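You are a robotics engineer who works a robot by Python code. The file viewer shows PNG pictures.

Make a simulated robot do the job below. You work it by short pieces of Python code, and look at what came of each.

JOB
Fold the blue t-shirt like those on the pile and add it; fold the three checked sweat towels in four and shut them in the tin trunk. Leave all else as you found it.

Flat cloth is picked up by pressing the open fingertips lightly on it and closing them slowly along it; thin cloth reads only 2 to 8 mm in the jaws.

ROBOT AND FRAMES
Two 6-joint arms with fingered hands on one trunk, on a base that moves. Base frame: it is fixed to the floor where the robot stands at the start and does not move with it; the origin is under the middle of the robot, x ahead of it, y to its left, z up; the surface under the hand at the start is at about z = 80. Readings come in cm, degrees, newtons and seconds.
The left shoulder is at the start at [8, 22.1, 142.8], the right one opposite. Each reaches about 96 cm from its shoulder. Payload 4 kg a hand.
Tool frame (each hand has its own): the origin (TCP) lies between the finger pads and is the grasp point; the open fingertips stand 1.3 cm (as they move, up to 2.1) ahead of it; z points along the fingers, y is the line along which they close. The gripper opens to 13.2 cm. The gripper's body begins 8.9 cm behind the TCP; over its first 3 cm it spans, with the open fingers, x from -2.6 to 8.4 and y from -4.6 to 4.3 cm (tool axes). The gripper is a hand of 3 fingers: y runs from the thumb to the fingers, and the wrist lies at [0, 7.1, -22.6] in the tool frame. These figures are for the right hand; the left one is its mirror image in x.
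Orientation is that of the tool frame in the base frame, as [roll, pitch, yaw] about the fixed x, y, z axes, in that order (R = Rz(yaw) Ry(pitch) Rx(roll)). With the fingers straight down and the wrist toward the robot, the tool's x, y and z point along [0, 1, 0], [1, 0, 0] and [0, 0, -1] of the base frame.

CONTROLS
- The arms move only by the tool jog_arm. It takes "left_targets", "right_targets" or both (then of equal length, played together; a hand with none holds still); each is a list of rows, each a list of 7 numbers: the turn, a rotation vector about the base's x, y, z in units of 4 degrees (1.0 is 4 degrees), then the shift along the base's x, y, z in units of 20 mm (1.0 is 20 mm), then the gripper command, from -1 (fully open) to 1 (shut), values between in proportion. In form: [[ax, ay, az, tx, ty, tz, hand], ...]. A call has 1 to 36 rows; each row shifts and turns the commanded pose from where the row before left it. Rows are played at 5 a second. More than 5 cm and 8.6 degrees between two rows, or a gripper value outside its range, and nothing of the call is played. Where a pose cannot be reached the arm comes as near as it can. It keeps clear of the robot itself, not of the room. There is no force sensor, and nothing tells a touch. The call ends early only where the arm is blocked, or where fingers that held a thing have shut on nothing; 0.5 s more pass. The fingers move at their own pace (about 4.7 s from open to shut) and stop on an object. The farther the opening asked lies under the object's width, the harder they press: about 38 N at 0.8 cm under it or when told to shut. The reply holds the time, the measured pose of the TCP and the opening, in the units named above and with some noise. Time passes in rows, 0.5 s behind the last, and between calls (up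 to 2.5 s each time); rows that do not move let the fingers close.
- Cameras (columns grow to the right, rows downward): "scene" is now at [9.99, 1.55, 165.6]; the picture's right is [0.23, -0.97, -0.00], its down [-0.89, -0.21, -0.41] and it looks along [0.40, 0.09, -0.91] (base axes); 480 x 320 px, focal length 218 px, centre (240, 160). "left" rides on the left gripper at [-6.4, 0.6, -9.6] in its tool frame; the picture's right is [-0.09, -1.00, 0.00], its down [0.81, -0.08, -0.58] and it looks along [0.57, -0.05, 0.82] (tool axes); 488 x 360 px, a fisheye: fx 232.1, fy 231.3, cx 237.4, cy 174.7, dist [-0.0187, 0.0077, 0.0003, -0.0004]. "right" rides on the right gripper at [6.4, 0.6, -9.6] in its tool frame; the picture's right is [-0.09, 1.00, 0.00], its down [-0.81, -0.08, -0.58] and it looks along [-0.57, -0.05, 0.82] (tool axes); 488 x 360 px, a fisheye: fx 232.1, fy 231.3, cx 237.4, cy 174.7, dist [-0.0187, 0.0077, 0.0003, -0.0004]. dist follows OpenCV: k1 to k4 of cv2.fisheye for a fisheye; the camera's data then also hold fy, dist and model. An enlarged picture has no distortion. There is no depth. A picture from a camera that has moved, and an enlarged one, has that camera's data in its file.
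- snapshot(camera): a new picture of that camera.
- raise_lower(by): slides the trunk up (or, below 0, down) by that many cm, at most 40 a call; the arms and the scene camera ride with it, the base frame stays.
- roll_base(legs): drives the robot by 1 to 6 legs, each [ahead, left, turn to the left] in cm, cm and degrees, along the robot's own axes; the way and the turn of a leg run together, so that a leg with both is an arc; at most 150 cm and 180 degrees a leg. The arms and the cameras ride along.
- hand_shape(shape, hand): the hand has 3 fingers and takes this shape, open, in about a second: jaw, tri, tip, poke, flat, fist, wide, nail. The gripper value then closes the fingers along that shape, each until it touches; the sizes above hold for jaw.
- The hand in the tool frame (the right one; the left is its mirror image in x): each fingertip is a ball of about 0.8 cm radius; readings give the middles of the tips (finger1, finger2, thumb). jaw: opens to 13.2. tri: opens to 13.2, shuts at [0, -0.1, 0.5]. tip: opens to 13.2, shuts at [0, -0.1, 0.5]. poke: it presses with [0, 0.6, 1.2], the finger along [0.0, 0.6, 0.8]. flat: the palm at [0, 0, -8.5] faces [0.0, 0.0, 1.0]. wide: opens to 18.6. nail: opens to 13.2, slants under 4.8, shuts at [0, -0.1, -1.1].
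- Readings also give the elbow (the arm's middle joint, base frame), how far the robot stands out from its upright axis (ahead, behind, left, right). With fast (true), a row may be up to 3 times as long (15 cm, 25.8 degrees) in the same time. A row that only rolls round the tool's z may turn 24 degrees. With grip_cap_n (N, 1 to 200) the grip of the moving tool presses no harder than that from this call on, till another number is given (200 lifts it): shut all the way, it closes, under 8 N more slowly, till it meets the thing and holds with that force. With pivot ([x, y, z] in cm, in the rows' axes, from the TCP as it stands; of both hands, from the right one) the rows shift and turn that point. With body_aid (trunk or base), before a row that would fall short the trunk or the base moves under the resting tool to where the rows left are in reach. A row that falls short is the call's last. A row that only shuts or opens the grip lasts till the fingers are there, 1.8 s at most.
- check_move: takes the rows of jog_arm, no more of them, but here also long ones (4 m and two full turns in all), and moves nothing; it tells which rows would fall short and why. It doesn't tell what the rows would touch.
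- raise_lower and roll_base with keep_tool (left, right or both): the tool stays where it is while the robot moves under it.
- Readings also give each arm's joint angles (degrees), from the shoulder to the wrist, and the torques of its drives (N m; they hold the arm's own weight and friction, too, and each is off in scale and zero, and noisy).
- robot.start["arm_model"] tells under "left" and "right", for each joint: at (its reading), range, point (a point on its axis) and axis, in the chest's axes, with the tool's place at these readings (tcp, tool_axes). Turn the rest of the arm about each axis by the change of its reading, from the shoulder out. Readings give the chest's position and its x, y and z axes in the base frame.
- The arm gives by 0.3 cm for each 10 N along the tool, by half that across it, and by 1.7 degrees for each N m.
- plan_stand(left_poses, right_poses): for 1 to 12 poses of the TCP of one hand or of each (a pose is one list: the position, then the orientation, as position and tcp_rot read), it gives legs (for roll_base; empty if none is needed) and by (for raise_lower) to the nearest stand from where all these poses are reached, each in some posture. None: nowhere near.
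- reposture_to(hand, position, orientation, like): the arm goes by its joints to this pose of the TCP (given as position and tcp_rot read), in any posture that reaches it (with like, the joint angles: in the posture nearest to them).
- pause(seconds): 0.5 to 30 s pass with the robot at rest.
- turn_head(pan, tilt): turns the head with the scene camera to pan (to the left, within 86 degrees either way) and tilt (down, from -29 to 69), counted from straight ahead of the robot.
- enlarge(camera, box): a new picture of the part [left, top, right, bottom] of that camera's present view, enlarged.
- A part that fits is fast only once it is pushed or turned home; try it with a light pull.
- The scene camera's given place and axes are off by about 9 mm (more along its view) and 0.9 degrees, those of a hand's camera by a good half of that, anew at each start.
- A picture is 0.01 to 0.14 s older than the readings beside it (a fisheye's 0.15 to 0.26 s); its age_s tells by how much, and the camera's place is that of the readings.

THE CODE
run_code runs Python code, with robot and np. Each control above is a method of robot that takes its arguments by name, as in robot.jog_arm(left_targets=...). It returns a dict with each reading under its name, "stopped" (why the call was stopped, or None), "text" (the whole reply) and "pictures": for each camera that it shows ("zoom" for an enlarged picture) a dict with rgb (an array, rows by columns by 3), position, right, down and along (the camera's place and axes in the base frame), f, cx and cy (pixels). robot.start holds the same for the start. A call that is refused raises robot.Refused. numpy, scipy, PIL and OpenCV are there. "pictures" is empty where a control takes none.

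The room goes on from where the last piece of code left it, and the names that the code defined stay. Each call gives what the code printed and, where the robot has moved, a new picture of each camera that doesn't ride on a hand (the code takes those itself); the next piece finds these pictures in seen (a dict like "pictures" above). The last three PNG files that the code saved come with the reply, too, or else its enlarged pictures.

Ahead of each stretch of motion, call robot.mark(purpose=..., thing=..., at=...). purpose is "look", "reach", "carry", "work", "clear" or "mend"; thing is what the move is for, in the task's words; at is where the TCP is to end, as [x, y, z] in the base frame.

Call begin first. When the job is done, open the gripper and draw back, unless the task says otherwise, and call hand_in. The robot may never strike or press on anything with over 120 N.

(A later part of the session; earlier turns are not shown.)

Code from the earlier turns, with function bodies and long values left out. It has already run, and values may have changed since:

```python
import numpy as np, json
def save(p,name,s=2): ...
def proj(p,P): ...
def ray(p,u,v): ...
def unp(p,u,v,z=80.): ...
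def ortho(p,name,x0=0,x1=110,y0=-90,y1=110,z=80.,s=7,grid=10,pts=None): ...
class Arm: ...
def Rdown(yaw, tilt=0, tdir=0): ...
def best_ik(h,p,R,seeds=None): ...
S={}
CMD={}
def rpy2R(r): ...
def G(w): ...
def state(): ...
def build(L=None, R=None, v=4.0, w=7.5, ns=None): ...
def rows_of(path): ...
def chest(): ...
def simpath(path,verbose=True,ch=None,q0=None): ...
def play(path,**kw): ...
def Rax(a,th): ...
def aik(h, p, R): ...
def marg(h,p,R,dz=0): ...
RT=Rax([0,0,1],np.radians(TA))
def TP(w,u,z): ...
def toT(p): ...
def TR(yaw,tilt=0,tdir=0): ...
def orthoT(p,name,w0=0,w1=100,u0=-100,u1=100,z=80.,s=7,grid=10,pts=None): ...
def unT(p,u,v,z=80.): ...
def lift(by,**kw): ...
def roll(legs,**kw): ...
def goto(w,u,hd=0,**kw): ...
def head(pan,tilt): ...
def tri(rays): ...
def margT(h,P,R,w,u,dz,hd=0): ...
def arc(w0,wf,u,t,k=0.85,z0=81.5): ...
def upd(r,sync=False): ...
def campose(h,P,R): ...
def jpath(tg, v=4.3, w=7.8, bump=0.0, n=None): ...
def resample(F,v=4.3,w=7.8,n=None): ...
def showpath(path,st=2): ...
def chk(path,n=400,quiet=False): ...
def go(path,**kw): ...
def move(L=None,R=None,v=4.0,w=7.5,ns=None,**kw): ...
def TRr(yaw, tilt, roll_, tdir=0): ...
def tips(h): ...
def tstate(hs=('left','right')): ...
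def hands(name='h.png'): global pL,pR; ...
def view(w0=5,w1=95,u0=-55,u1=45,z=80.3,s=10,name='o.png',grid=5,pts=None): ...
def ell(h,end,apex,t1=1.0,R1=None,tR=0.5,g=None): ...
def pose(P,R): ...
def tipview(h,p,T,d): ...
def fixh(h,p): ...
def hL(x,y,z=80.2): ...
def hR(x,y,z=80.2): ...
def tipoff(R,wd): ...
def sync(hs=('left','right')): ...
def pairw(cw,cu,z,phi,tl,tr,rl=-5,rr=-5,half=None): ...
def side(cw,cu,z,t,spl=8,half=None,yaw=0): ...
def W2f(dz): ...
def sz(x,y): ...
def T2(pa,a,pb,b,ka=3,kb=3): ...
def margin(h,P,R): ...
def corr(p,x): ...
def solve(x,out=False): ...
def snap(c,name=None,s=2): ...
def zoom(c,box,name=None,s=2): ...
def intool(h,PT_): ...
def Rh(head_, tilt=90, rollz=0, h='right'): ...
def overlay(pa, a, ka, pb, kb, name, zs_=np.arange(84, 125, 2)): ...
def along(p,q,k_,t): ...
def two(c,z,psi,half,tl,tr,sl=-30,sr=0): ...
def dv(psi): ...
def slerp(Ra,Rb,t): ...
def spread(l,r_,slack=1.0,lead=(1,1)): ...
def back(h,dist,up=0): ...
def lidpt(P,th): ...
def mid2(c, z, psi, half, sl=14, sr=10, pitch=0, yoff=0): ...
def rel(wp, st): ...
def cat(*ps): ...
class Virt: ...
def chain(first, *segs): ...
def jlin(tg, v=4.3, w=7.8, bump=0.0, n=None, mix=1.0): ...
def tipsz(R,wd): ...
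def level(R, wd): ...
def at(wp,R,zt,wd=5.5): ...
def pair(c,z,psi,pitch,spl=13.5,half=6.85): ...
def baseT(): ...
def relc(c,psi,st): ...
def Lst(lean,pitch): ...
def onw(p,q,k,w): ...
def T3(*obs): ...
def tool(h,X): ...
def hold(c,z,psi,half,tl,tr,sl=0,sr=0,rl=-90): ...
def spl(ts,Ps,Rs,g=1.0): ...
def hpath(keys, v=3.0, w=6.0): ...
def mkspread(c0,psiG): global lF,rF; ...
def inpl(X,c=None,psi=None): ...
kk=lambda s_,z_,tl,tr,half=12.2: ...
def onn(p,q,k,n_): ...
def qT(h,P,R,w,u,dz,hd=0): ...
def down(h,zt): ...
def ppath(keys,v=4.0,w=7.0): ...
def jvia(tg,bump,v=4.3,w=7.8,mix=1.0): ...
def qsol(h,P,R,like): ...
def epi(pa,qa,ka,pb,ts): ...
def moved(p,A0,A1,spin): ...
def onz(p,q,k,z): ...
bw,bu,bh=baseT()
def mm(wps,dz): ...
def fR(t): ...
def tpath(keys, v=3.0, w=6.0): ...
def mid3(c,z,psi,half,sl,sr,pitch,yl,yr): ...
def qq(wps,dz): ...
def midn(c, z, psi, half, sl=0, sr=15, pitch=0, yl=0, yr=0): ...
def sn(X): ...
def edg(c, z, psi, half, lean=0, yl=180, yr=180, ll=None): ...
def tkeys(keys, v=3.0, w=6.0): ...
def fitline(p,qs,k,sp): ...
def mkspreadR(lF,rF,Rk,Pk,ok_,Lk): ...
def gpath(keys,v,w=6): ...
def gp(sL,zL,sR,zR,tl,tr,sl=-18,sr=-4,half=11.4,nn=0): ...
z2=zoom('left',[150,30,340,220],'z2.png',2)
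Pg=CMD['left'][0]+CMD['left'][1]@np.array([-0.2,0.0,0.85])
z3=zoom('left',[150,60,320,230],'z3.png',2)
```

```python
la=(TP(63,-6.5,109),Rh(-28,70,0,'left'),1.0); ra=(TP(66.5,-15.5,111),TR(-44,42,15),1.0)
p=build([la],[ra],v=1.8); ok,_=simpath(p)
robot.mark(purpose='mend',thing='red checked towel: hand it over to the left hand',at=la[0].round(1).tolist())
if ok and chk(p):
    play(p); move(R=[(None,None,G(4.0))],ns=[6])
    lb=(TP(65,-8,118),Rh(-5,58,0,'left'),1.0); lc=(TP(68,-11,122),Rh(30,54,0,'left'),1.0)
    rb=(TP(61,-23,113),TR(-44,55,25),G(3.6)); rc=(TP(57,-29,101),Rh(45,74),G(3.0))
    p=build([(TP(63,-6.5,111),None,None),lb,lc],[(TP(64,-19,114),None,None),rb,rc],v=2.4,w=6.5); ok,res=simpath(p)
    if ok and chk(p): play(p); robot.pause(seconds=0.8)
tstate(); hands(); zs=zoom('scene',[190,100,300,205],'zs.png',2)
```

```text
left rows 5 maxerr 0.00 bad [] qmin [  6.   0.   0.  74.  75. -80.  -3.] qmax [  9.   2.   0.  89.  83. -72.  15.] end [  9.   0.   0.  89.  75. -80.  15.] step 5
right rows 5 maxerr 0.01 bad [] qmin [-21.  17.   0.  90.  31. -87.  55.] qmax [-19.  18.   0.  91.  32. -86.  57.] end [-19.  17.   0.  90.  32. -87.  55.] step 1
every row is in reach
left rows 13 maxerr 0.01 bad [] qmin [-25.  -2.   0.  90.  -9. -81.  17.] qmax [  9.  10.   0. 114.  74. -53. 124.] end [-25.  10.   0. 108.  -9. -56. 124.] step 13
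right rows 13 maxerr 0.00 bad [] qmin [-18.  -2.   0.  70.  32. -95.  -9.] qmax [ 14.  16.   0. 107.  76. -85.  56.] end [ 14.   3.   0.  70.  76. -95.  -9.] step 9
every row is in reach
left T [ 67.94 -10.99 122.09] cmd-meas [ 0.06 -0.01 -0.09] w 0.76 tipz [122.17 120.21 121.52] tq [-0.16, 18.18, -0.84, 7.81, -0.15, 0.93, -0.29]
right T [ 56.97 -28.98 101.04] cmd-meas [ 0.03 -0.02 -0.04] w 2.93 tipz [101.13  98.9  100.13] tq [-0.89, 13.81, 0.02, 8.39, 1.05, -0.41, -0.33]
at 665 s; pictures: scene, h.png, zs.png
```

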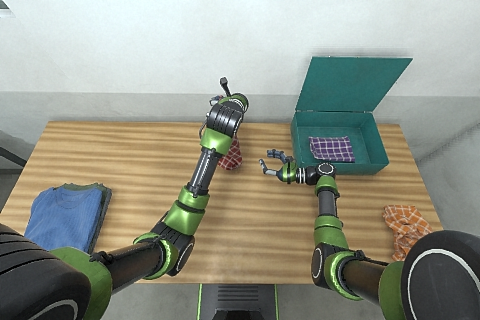

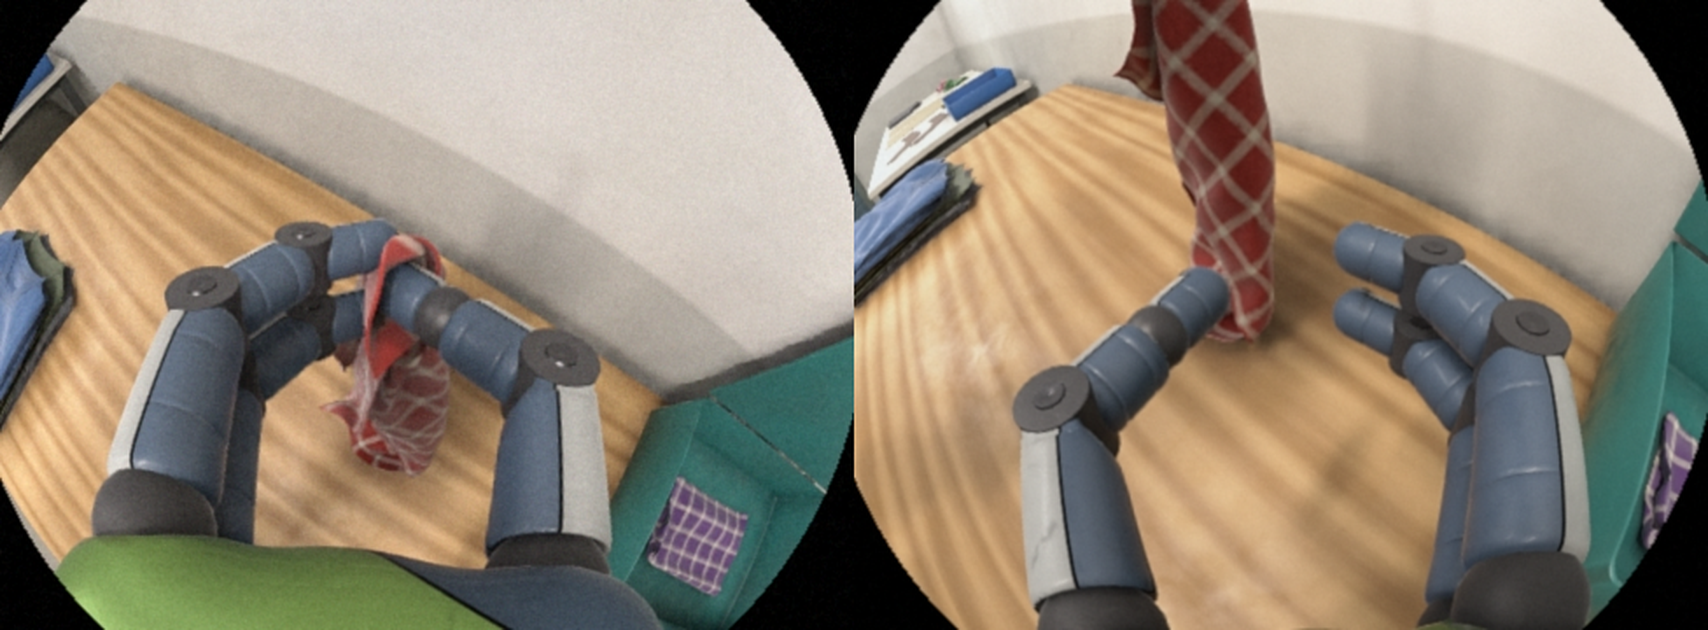

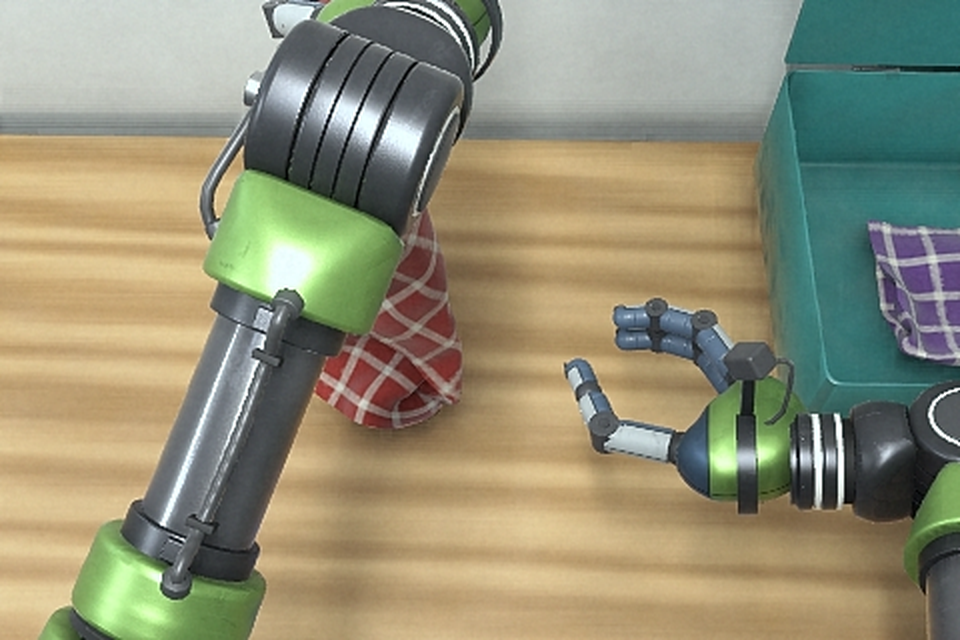

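```python
zl=zoom('left',[165,125,285,285],'zl.png',2); z1=zoom('right',[120,0,260,110],'z1.png',2)
```

```text
at 665 s; pictures: zl.png, z1.png
```

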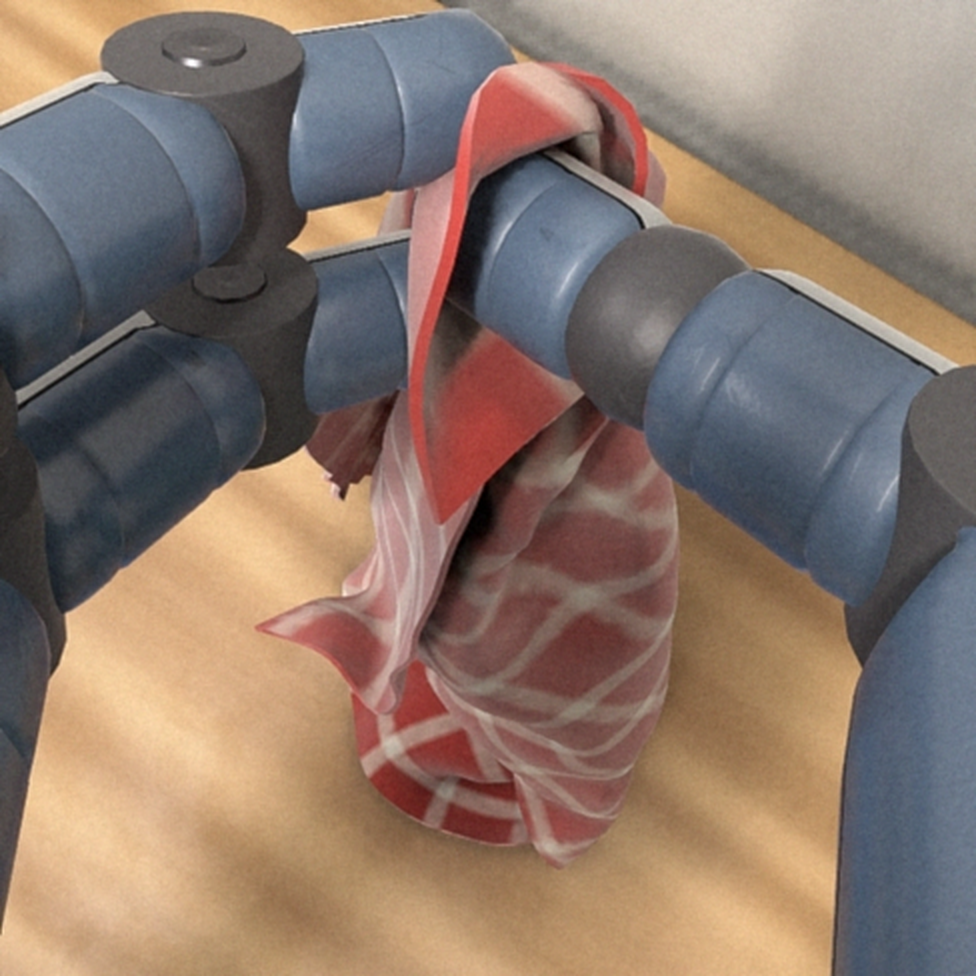

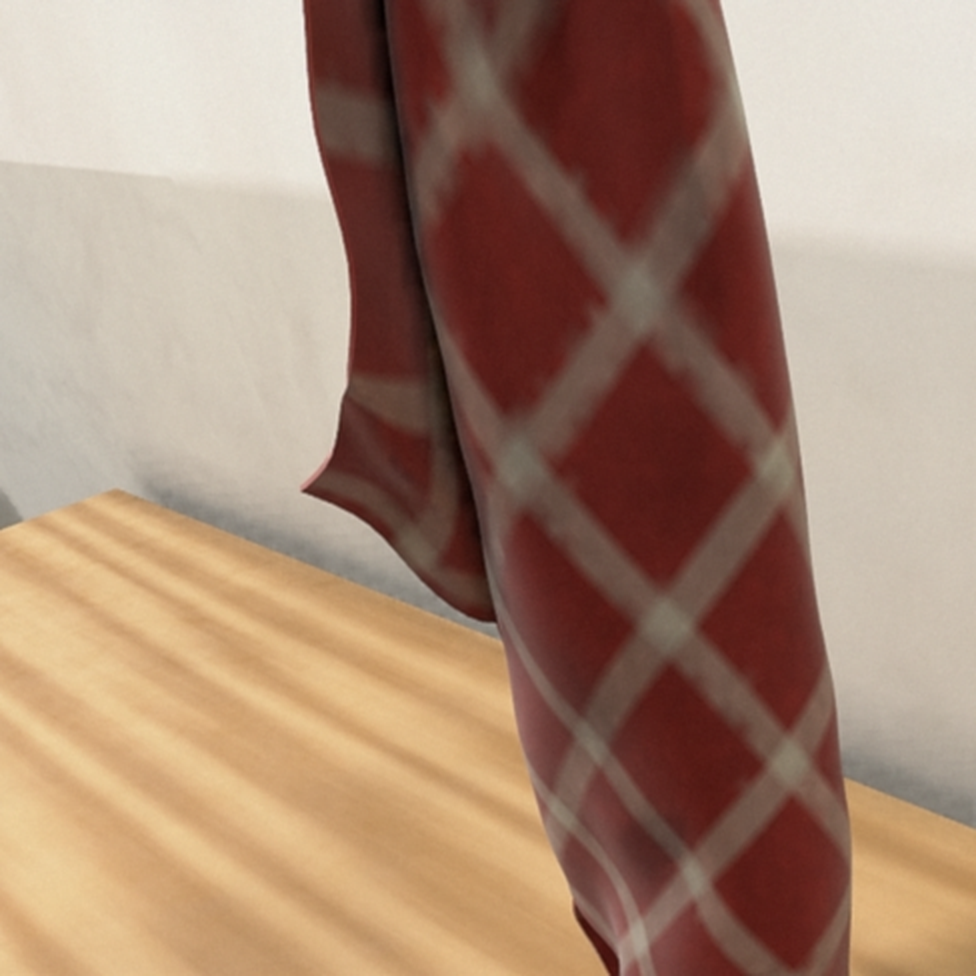

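```python
A=toT(S['left_position'])
for nm,a,b in [('tip',(257,628),(302,490)),('hemkink',(392,712),(346,393)),('k2',(345,590),(495,622)),('k3',(342,497),(495,622)),('hemup',(420,640),(315,120))]:
    X,e=T3((zl,a,2),(z1,b,2)); print(nm,X,e,(X-A).round(1))
for X in fitline(z1,[(348,395),(315,120)],2,[3.35]): print('hem',X.round(1))
for X in fitline(z1,[(668,625),(640,295)],2,[4.85]): print('body',X.round(1))
print(toT(z1['position']).round(1))
```

```text
tip [ 62.9  -8.5 103.2] [0.04, 0.04] [ -5.    2.5 -18.9]
hemkink [ 63.  -12.2 105.2] [0.19, 0.19] [ -4.9  -1.2 -16.9]
k2 [ 65.2  -9.5 100.2] [0.46, 0.46] [ -2.7   1.5 -21.9]
k3 [66.7 -7.6 99.3] [0.0, 0.0] [ -1.2   3.4 -22.8]
hemup [ 64.3 -11.9 108.3] [0.35, 0.35] [ -3.6  -0.9 -13.8]
hem [ 63.  -11.7 105.1]
hem [ 63.7 -12.1 108.3]
body [ 65.9 -15.6 101.2]
body [ 66.3 -15.9 106. ]
[ 51.7 -34.5 110.2]
at 665 s; pictures: none, as the robot has not moved
```

```python
lq=(TP(65,-6,122),Rh(52,54,0,'left'),1.0); rq=(TP(54.5,-15,107),Rh(42,82),G(2.4))
print(margin('left',*lq[:2]),margin('right',*rq[:2]))
p=build([lq],[rq],v=1.8,w=4); ok,res=simpath(p)
robot.mark(purpose='mend',thing='red checked towel: take its second hem corner',at=TP(61.5,-8,103).round(1).tolist())
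if ok and chk(p):
    play(p); robot.pause(seconds=0.8); tstate(); hands(); zl=zoom('left',[165,125,285,285],'zl.png',2); z1=zoom('right',[150,20,340,210],'z1.png',2)
```

```text
25 43
left rows 9 maxerr 0.00 bad [] qmin [-27.  10.   0. 107. -32. -64. 126.] qmax [-25.  11.   0. 108. -12. -57. 147.] end [-27.  11.   0. 107. -32. -64. 147.] step 3
right rows 9 maxerr 0.00 bad [] qmin [-10.  -6.   0.  72.  77. -93.  -8.] qmax [ 11.   1.   0.  85.  87. -71.  -5.] end [-10.  -6.   0.  85.  87. -71.  -5.] step 3
every row is in reach
left T [ 64.89  -5.9  122.03] cmd-meas [ 0.11 -0.1  -0.03] w 0.76 tipz [122.12 120.15 121.46] tq [-0.22, 17.36, -0.55, 8.62, -0.52, 0.83, -0.19]
right T [ 54.44 -14.96 107.06] cmd-meas [ 0.06 -0.04 -0.06] w 2.43 tipz [107.36 104.96 106.23] tq [-0.23, 11.72, -0.34, 9.02, 0.95, -0.3, -0.34]
at 669 s; pictures: scene, h.png, zl.png, z1.png
```

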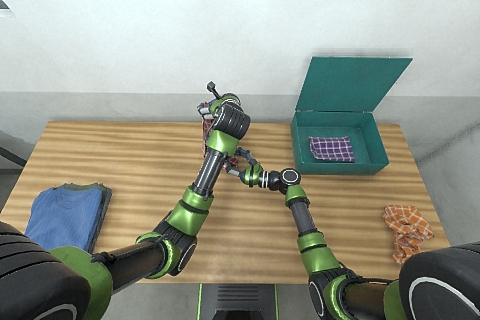

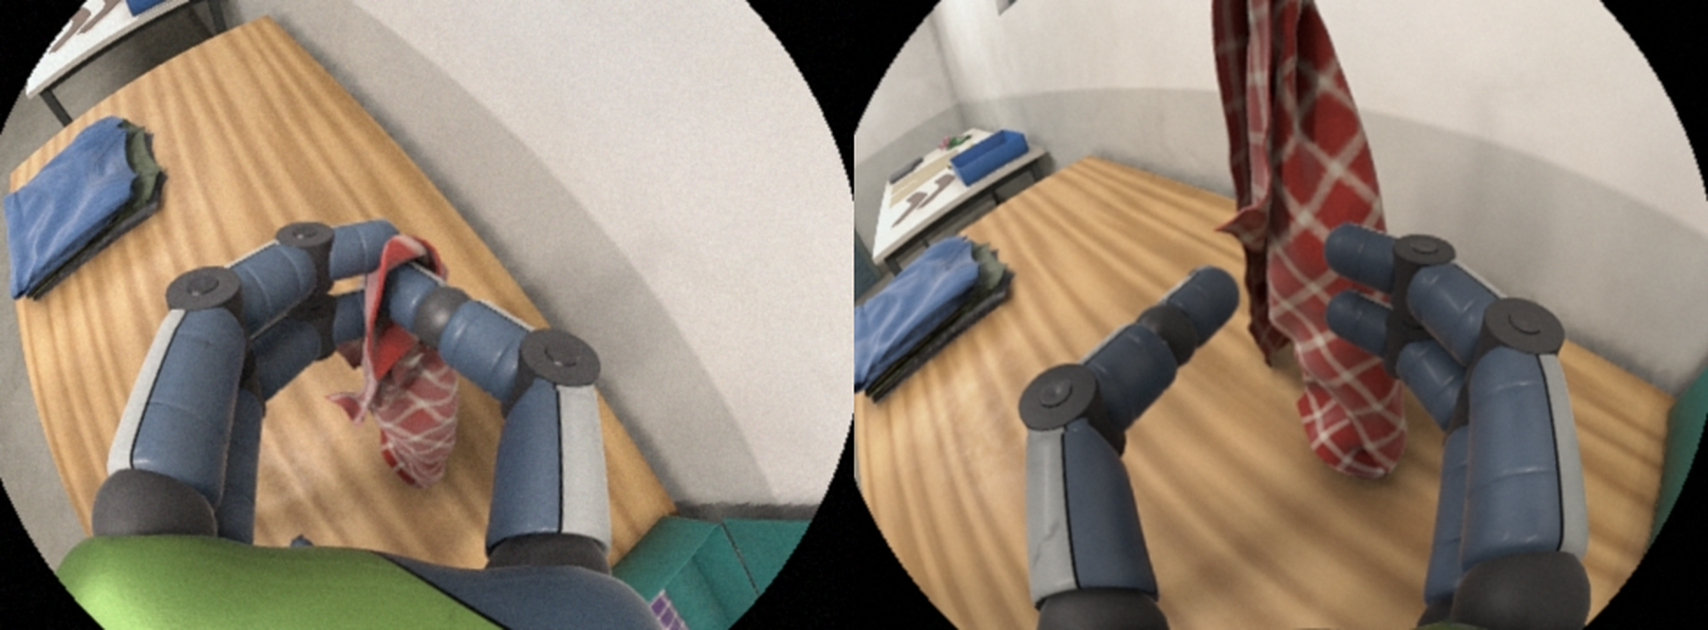

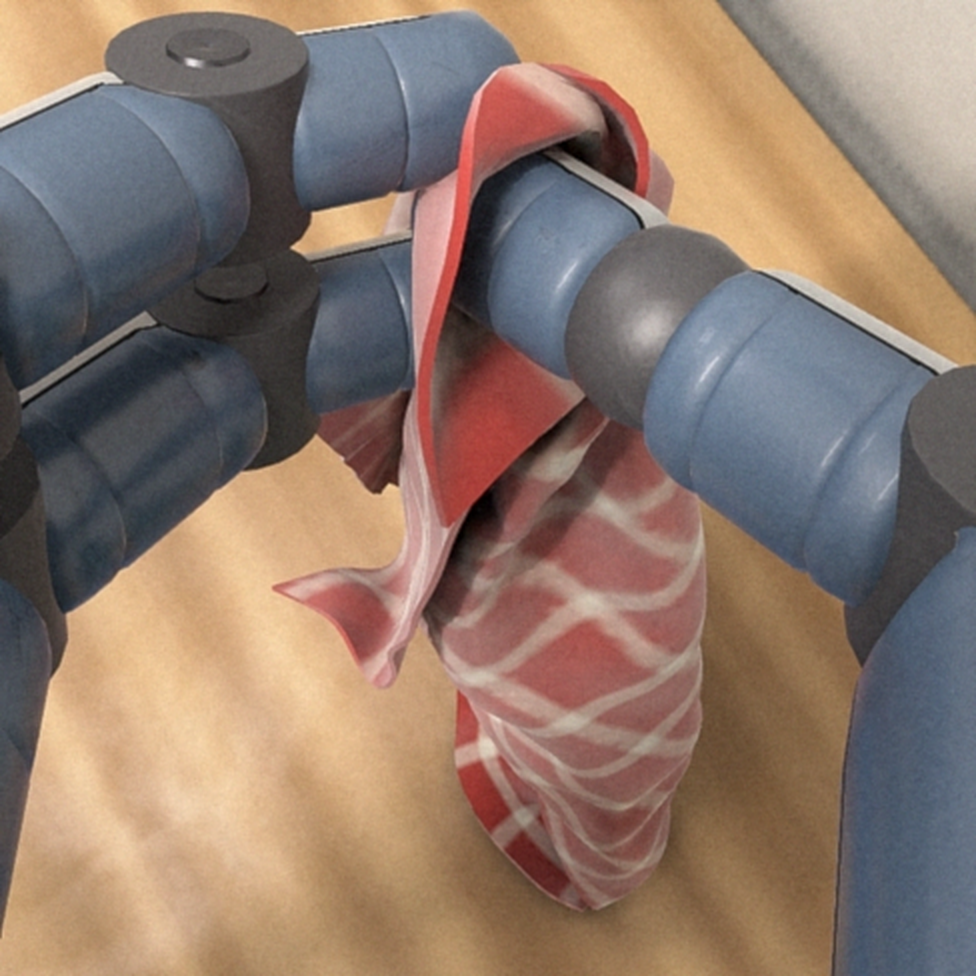

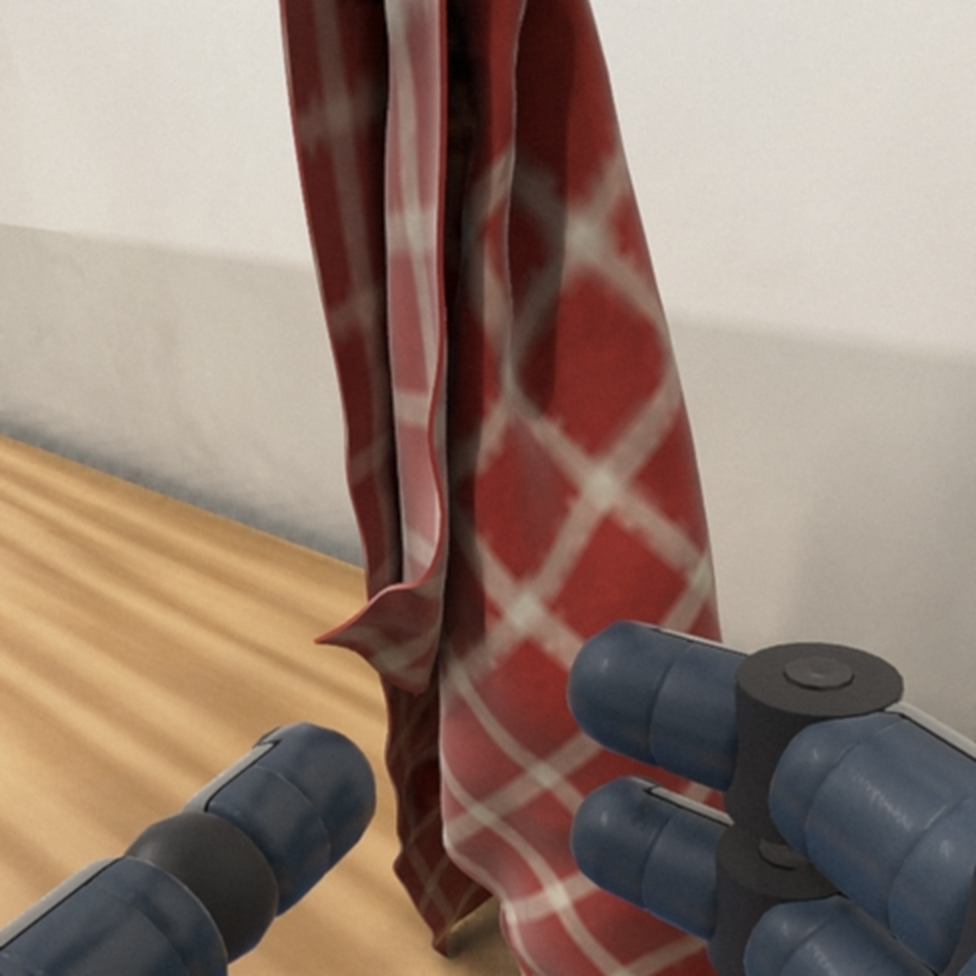

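```python
for nm,a,b in [('tip',(273,587),(315,642)),('mid',(345,632),(385,588)),('hemkink',(388,685),(440,565)),('k2',(395,568),(420,692)),('hemup',(418,622),(433,415))]:
    X,e=T3((zl,a,2),(z1,b,2)); print(nm,X,e,tool('right',X))
for X in fitline(z1,[(440,570),(433,412),(440,225)],2,[3.35,3.35]): print('hem',X.round(1),tool('right',X))
for X in fitline(z1,[(538,775),(522,610),(512,395)],2,[4.85,4.85]): print('body',X.round(1),tool('right',X))
```

```text
tip [ 59.8  -4.8 102.9] [0.06, 0.06] [-2.6 -4.  11.3]
mid [ 60.7  -6.8 104.6] [0.11, 0.11] [-1.  -1.9 10.4]
hemkink [ 61.   -8.4 105.5] [0.08, 0.08] [-0.3 -0.5  9.4]
k2 [ 62.4  -5.7 100.2] [0.13, 0.13] [-5.1 -1.6 12.9]
hemup [ 62.1  -7.7 108.2] [0.23, 0.23] [ 2.6 -0.3 10.3]
hem [ 61.6  -7.6 104.9] [-0.8 -0.7 10.4]
hem [ 61.9  -7.6 108.2] [ 2.6 -0.5 10.2]
hem [ 62.1  -8.  111.5] [ 5.8 -0.   9.6]
body [62.5 -9.5 99. ] [-6.7  1.4 10.7]
body [ 62.5  -9.2 103.8] [-1.8  1.1 10.2]
body [ 62.4  -9.2 108.6] [2.9 1.1 9.5]
at 669 s; pictures: none, as the robot has not moved
```

```python
tipP=np.array([59.8,-4.8,102.9]); eh=np.array([1.4,-3.3,2.4]); eh/=np.linalg.norm(eh); es=np.array([2.8,-1.0,-2.7]); es-=eh*(es@eh); es/=np.linalg.norm(es); nf=np.cross(eh,es); print(nf.round(2),es.round(2))
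Pc=tipP+1.8*eh+1.5*es; print(Pc.round(1))
for hd in (-10,5,20,35,50):
  for tl in (25,40,55):
    best=None
    for rl in range(0,121,10):
        R=Rh(hd,tl,rl); Rt=RT.T@R; e=np.degrees(np.arccos(-Rt[:,1]@nf))
        if best is None or e<best[0]: best=(e,rl,R,np.degrees(np.arccos(Rt[:,0]@eh)))
    q=qT('right',TP(*Pc),best[2],bw,bu,15.4,bh)
    print(hd,tl,'roll',best[1],'normal err %.0f hem err %.0f'%(best[0],best[3]),q)
print(S['right_joint angles'])
```

```text
[0.65 0.61 0.45] [ 0.68 -0.22 -0.7 ]
[ 61.4  -6.5 102.9]
-10 25 roll 40 normal err 11 hem err 20 [ -40.   16.    0.   77.  -22.  -37. -176.]
-10 40 roll 40 normal err 5 hem err 9 [ -44.   12.    0.   75.  -54.  -28. -153.]
-10 55 roll 40 normal err 11 hem err 5 [ -48.   11.    0.   68.  -99.  -29. -116.]
5 25 roll 60 normal err 7 hem err 23 [ -39.   13.    0.   79.  -22.  -32. -169.]
5 40 roll 60 normal err 7 hem err 16 [ -42.    9.    0.   78.  -60.  -20. -136.]
5 55 roll 50 normal err 19 hem err 7 [ -43.    6.    0.   73. -122.  -16.  -88.]
20 25 roll 70 normal err 4 hem err 29 [-35.  12.   0.  81.  -3. -29. 174.]
20 40 roll 70 normal err 10 hem err 24 [ -37.    6.    0.   80.  -29.   -9. -164.]
20 55 roll 70 normal err 25 hem err 19 [ -38.    4.    0.   73. -159.  -17.  -37.]
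35 25 roll 80 normal err 4 hem err 36 [-32.  12.   0.  81.  18. -29. 155.]
35 40 roll 80 normal err 13 hem err 33 [-32.   6.   0.  80.  54. -12. 118.]
35 55 roll 80 normal err 28 hem err 30 [-31.   4.   0.  73. 151. -20.  20.]
50 25 roll 100 normal err 4 hem err 42 [-30.  12.   0.  80.  23. -30. 159.]
50 40 roll 100 normal err 13 hem err 44 [-28.   7.   0.  79.  66. -16. 119.]
50 55 roll 100 normal err 28 hem err 47 [-26.   5.   0.  72. 136. -24.  51.]
[-9.6, -6.7, 0.0, 85.6, 87.3, -71.5, -4.4]
at 669 s; pictures: none, as the robot has not moved
```

```python
Rr=Rh(32,84)
move(R=[(TP(59.6,-9.0,107.3),Rh(37,83),G(2.6)),(TP(62.5,-5.9,107.3),Rr,None)],v=[1.8,1.0]); robot.pause(seconds=0.5); tstate(('right',)); hands(); zl=zoom('left',[165,125,285,285],'zl.png',2); z2=zoom('right',[160,70,330,260],'z2.png',2)
```

```text
right T [ 62.48  -5.83 107.47] cmd-meas [ 0.02 -0.07 -0.17] w 2.51 tipz [107.74 105.43 106.64] tq [0.11, 16.23, -0.33, 9.41, 0.53, -0.28, -0.25]
at 672 s; pictures: scene, h.png, zl.png, z2.png
```

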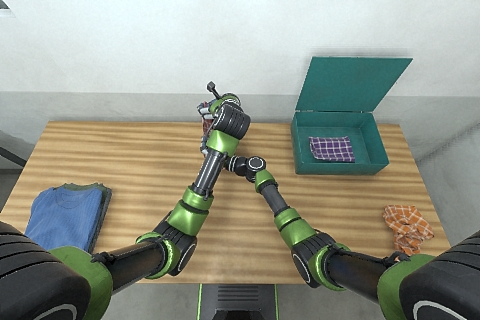

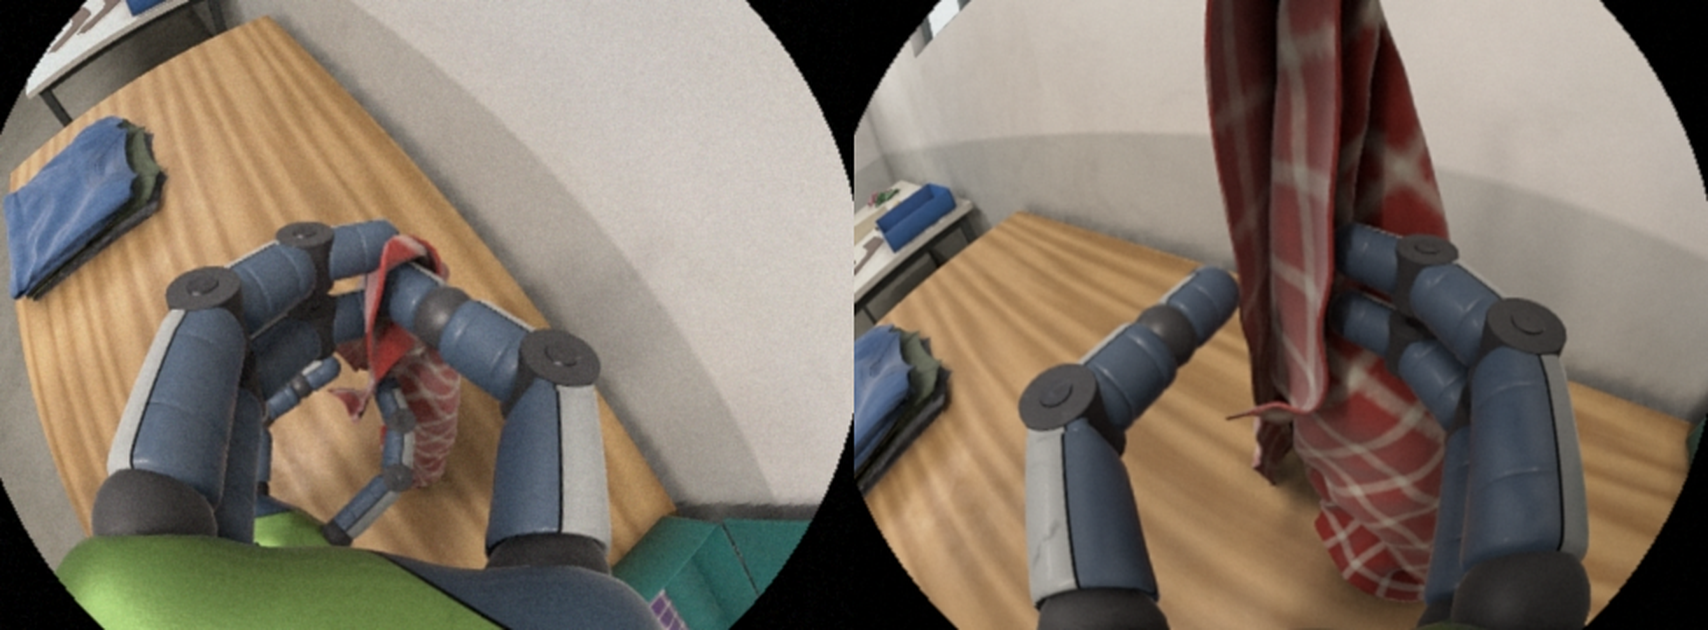

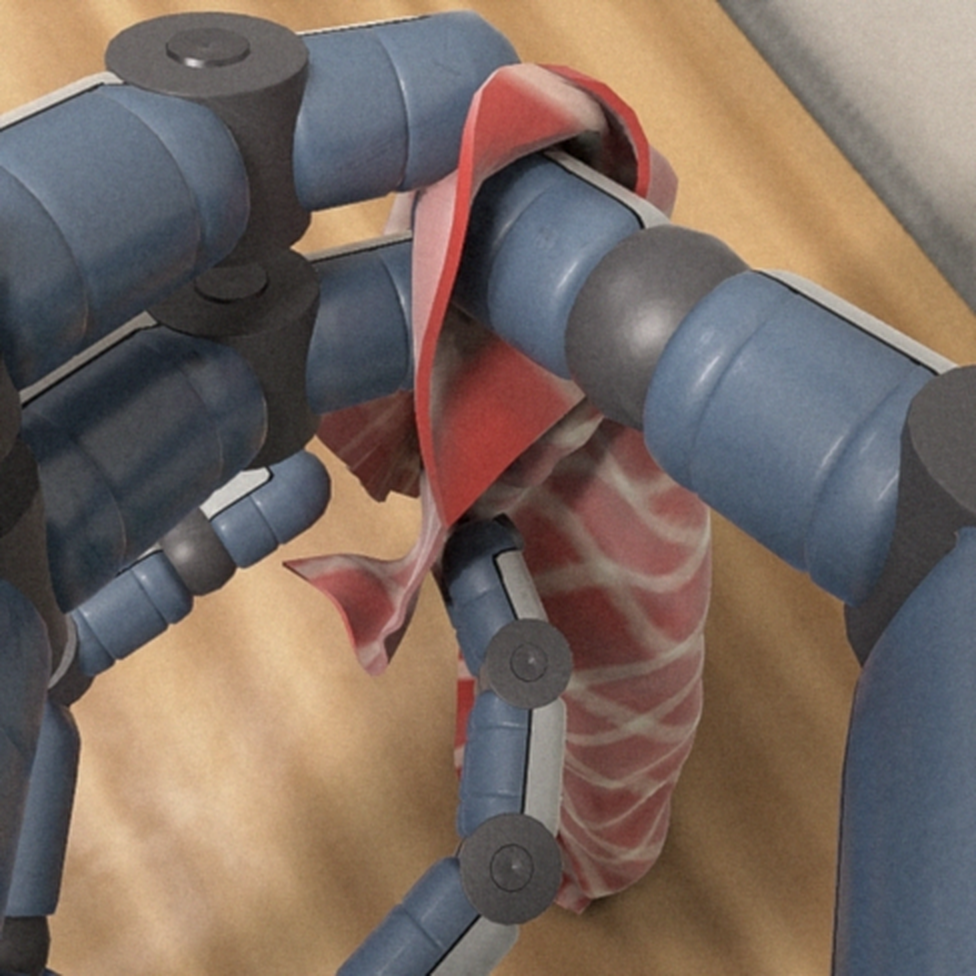

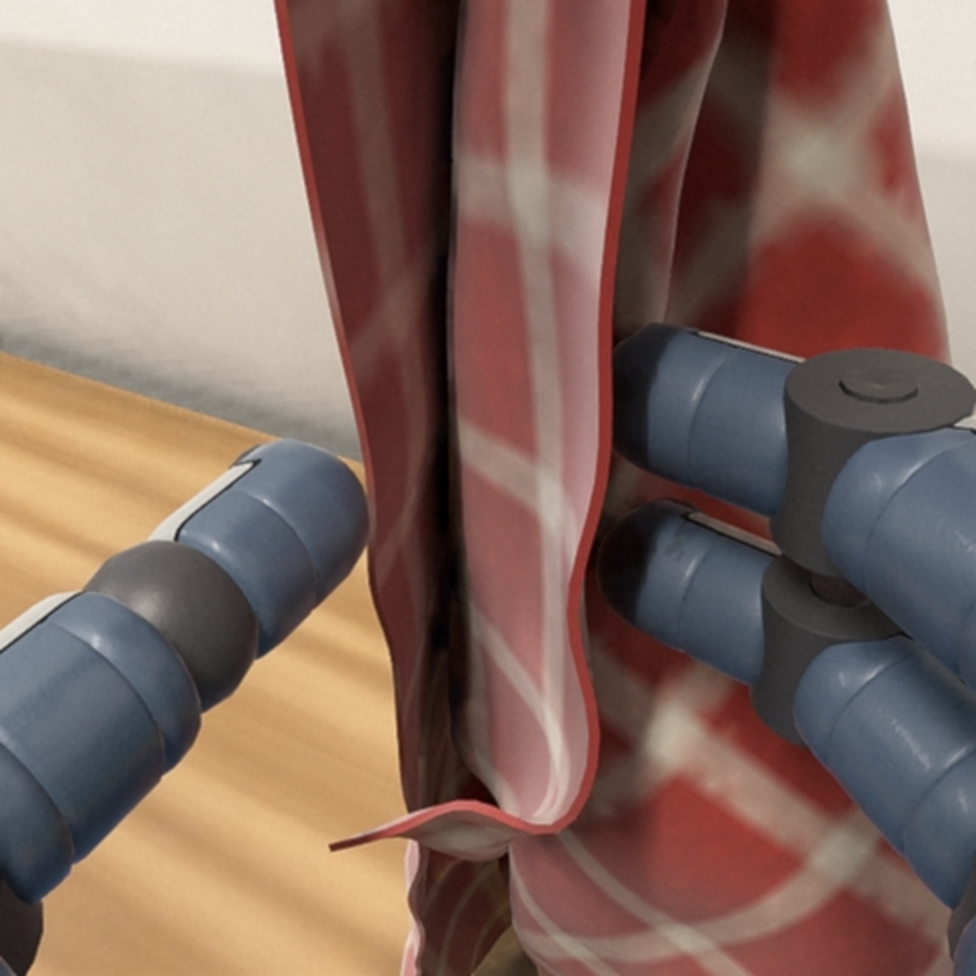

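```python
for nm,a,b in [('tip',(284,565),(331,848)),('mid',(340,610),(465,803)),('hemkink',(378,672),(565,825)),('k2',(400,562),(490,858))]:
    X,e=T3((zl,a,2),(z2,b,2)); print(nm,X,e,tool('right',X))
for X in fitline(z2,[(592,770),(585,560),(605,270)],2,[3.35,3.35]): print('hem',X.round(1),tool('right',X))
```

```text
tip [ 60.3  -4.5 102.8] [0.14, 0.14] [-4.8 -2.3 -0.6]
mid [ 60.9  -6.3 104.3] [0.1, 0.1] [-3.3 -0.4 -1.2]
hemkink [ 60.9  -7.8 104.9] [0.22, 0.22] [-2.8  0.8 -2.1]
k2 [ 62.6  -5.5 100. ] [0.21, 0.21] [-7.4 -0.2  1.1]
hem [ 62.   -7.4 104.4] [-3.2  1.1 -0.9]
hem [ 62.1  -7.2 107.8] [ 0.2  1.  -1.1]
hem [ 62.1  -7.4 111.1] [ 3.5  1.1 -1.6]
at 672 s; pictures: none, as the robot has not moved
```

```python
move(R=[(CMD['right'][0]+TP(0.05,0.05,-4.6),None,None)],v=0.8); robot.pause(seconds=0.5); tstate(('right',)); hands(); zl=zoom('left',[165,125,285,285],'zl.png',2); z2=zoom('right',[160,70,330,260],'z2.png',2)
```

```text
right T [ 62.53  -5.79 102.82] cmd-meas [ 0.02 -0.06 -0.12] w 2.51 tipz [103.09 100.78 101.99] tq [-1.04, 19.31, 0.4, 7.6, 0.72, -0.48, -0.33]
at 674 s; pictures: scene, h.png, zl.png, z2.png
```

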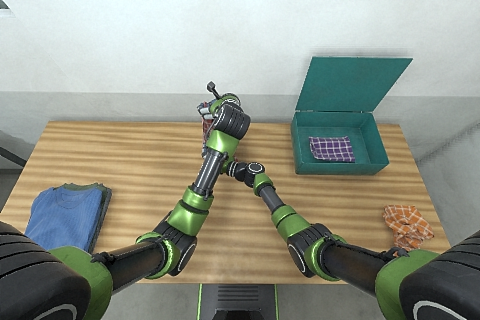

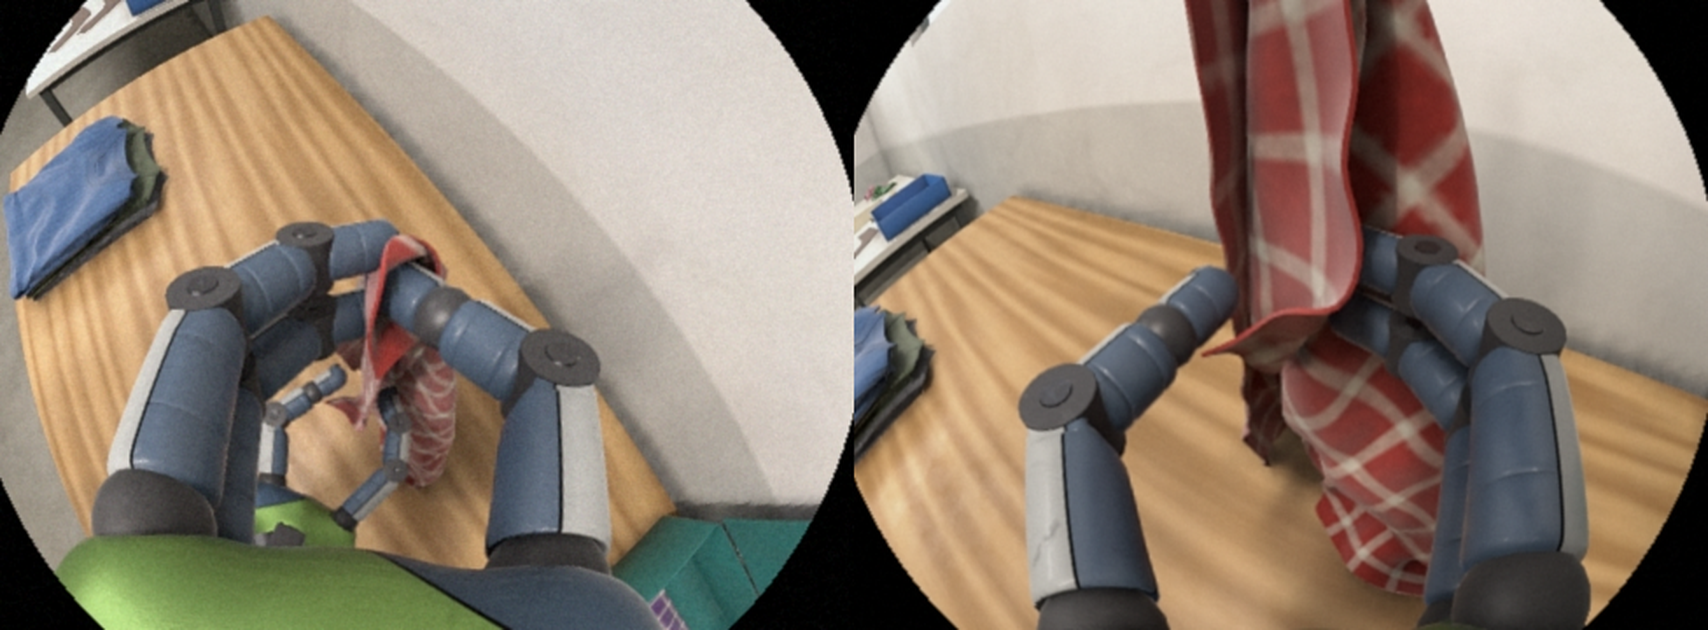

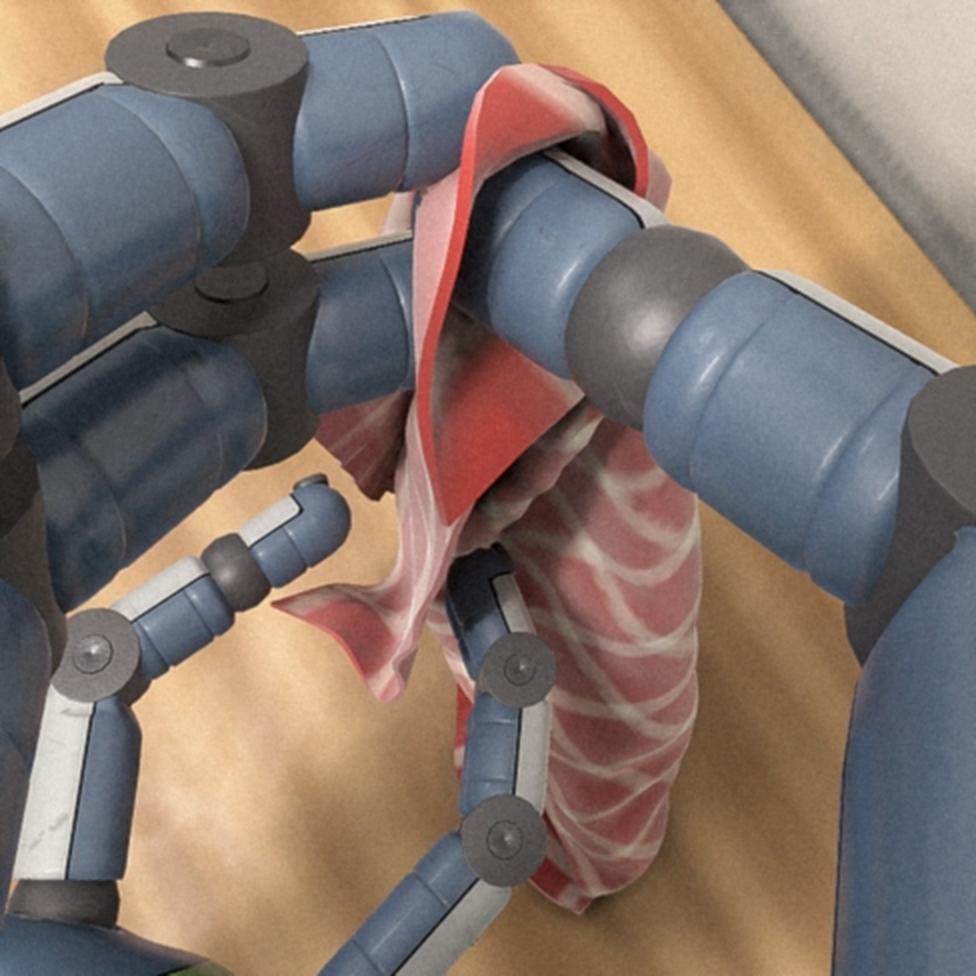

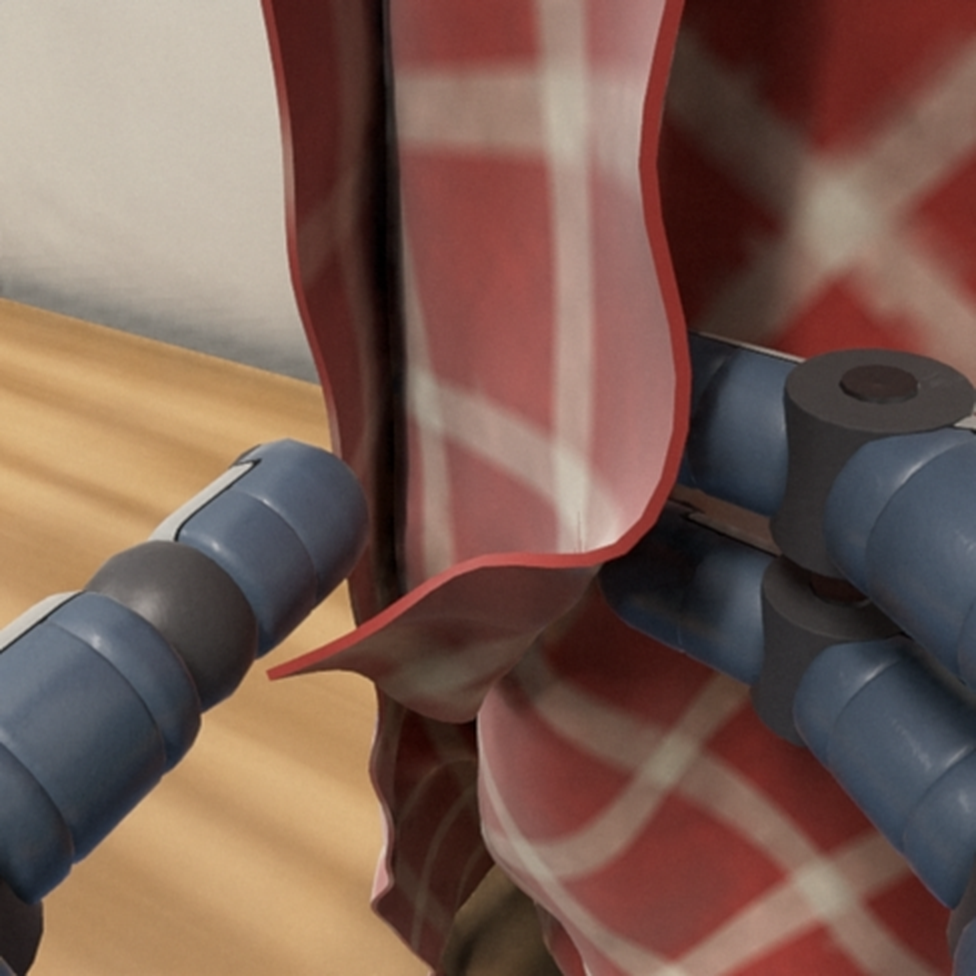

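```python
for nm,a,b in [('tip',(272,605),(270,675)),('mid',(345,650),(480,562)),('hemkink',(390,700),(640,530)),('k2',(385,590),(455,722))]:
    X,e=T3((zl,a,2),(z2,b,2)); print(nm,X,e,tool('right',X))
for X in fitline(z2,[(572,490),(565,110)],2,[3.35]): print('c1',X.round(1),tool('right',X))
for X in fitline(z2,[(425,400),(405,110)],2,[3.35]): print('c2',X.round(1),tool('right',X))
```

```text
tip [ 59.6  -5.1 102.9] [0.13, 0.13] [-0.1 -2.1 -2.1]
mid [ 60.5  -7.1 104.4] [0.13, 0.13] [ 1.3  0.  -2.6]
hemkink [ 60.8  -8.5 105.1] [0.19, 0.19] [ 2.   1.4 -3.1]
k2 [ 61.8  -5.8 100. ] [0.31, 0.31] [-2.9 -0.4 -0.3]
c1 [ 61.5  -7.3 104.6] [ 1.6  0.8 -1.9]
c1 [ 61.5  -7.3 108. ] [ 4.9  0.7 -2.2]
c2 [ 63.3  -4.5 103.7] [ 1.  -0.7  1.2]
c2 [ 63.4  -4.6 107. ] [ 4.3 -0.5  0.9]
at 674 s; pictures: none, as the robot has not moved
```

```python
move(R=[(CMD['right'][0]+CMD['right'][1]@np.array([-0.2,0.3,-1.7]),None,G(2.3))],v=0.6); robot.pause(seconds=0.5); tstate(('right',)); hands(); zl=zoom('left',[165,125,285,285],'zl.png',2); z2=zoom('right',[160,70,330,260],'z2.png',2)
```

```text
right T [ 61.23  -6.9  102.83] cmd-meas [ 0.02 -0.12 -0.15] w 2.28 tipz [103.16 100.83 102.05] tq [0.03, 15.56, -0.48, 8.87, 0.71, -0.39, -0.14]
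at 676 s; pictures: scene, h.png, zl.png, z2.png
```

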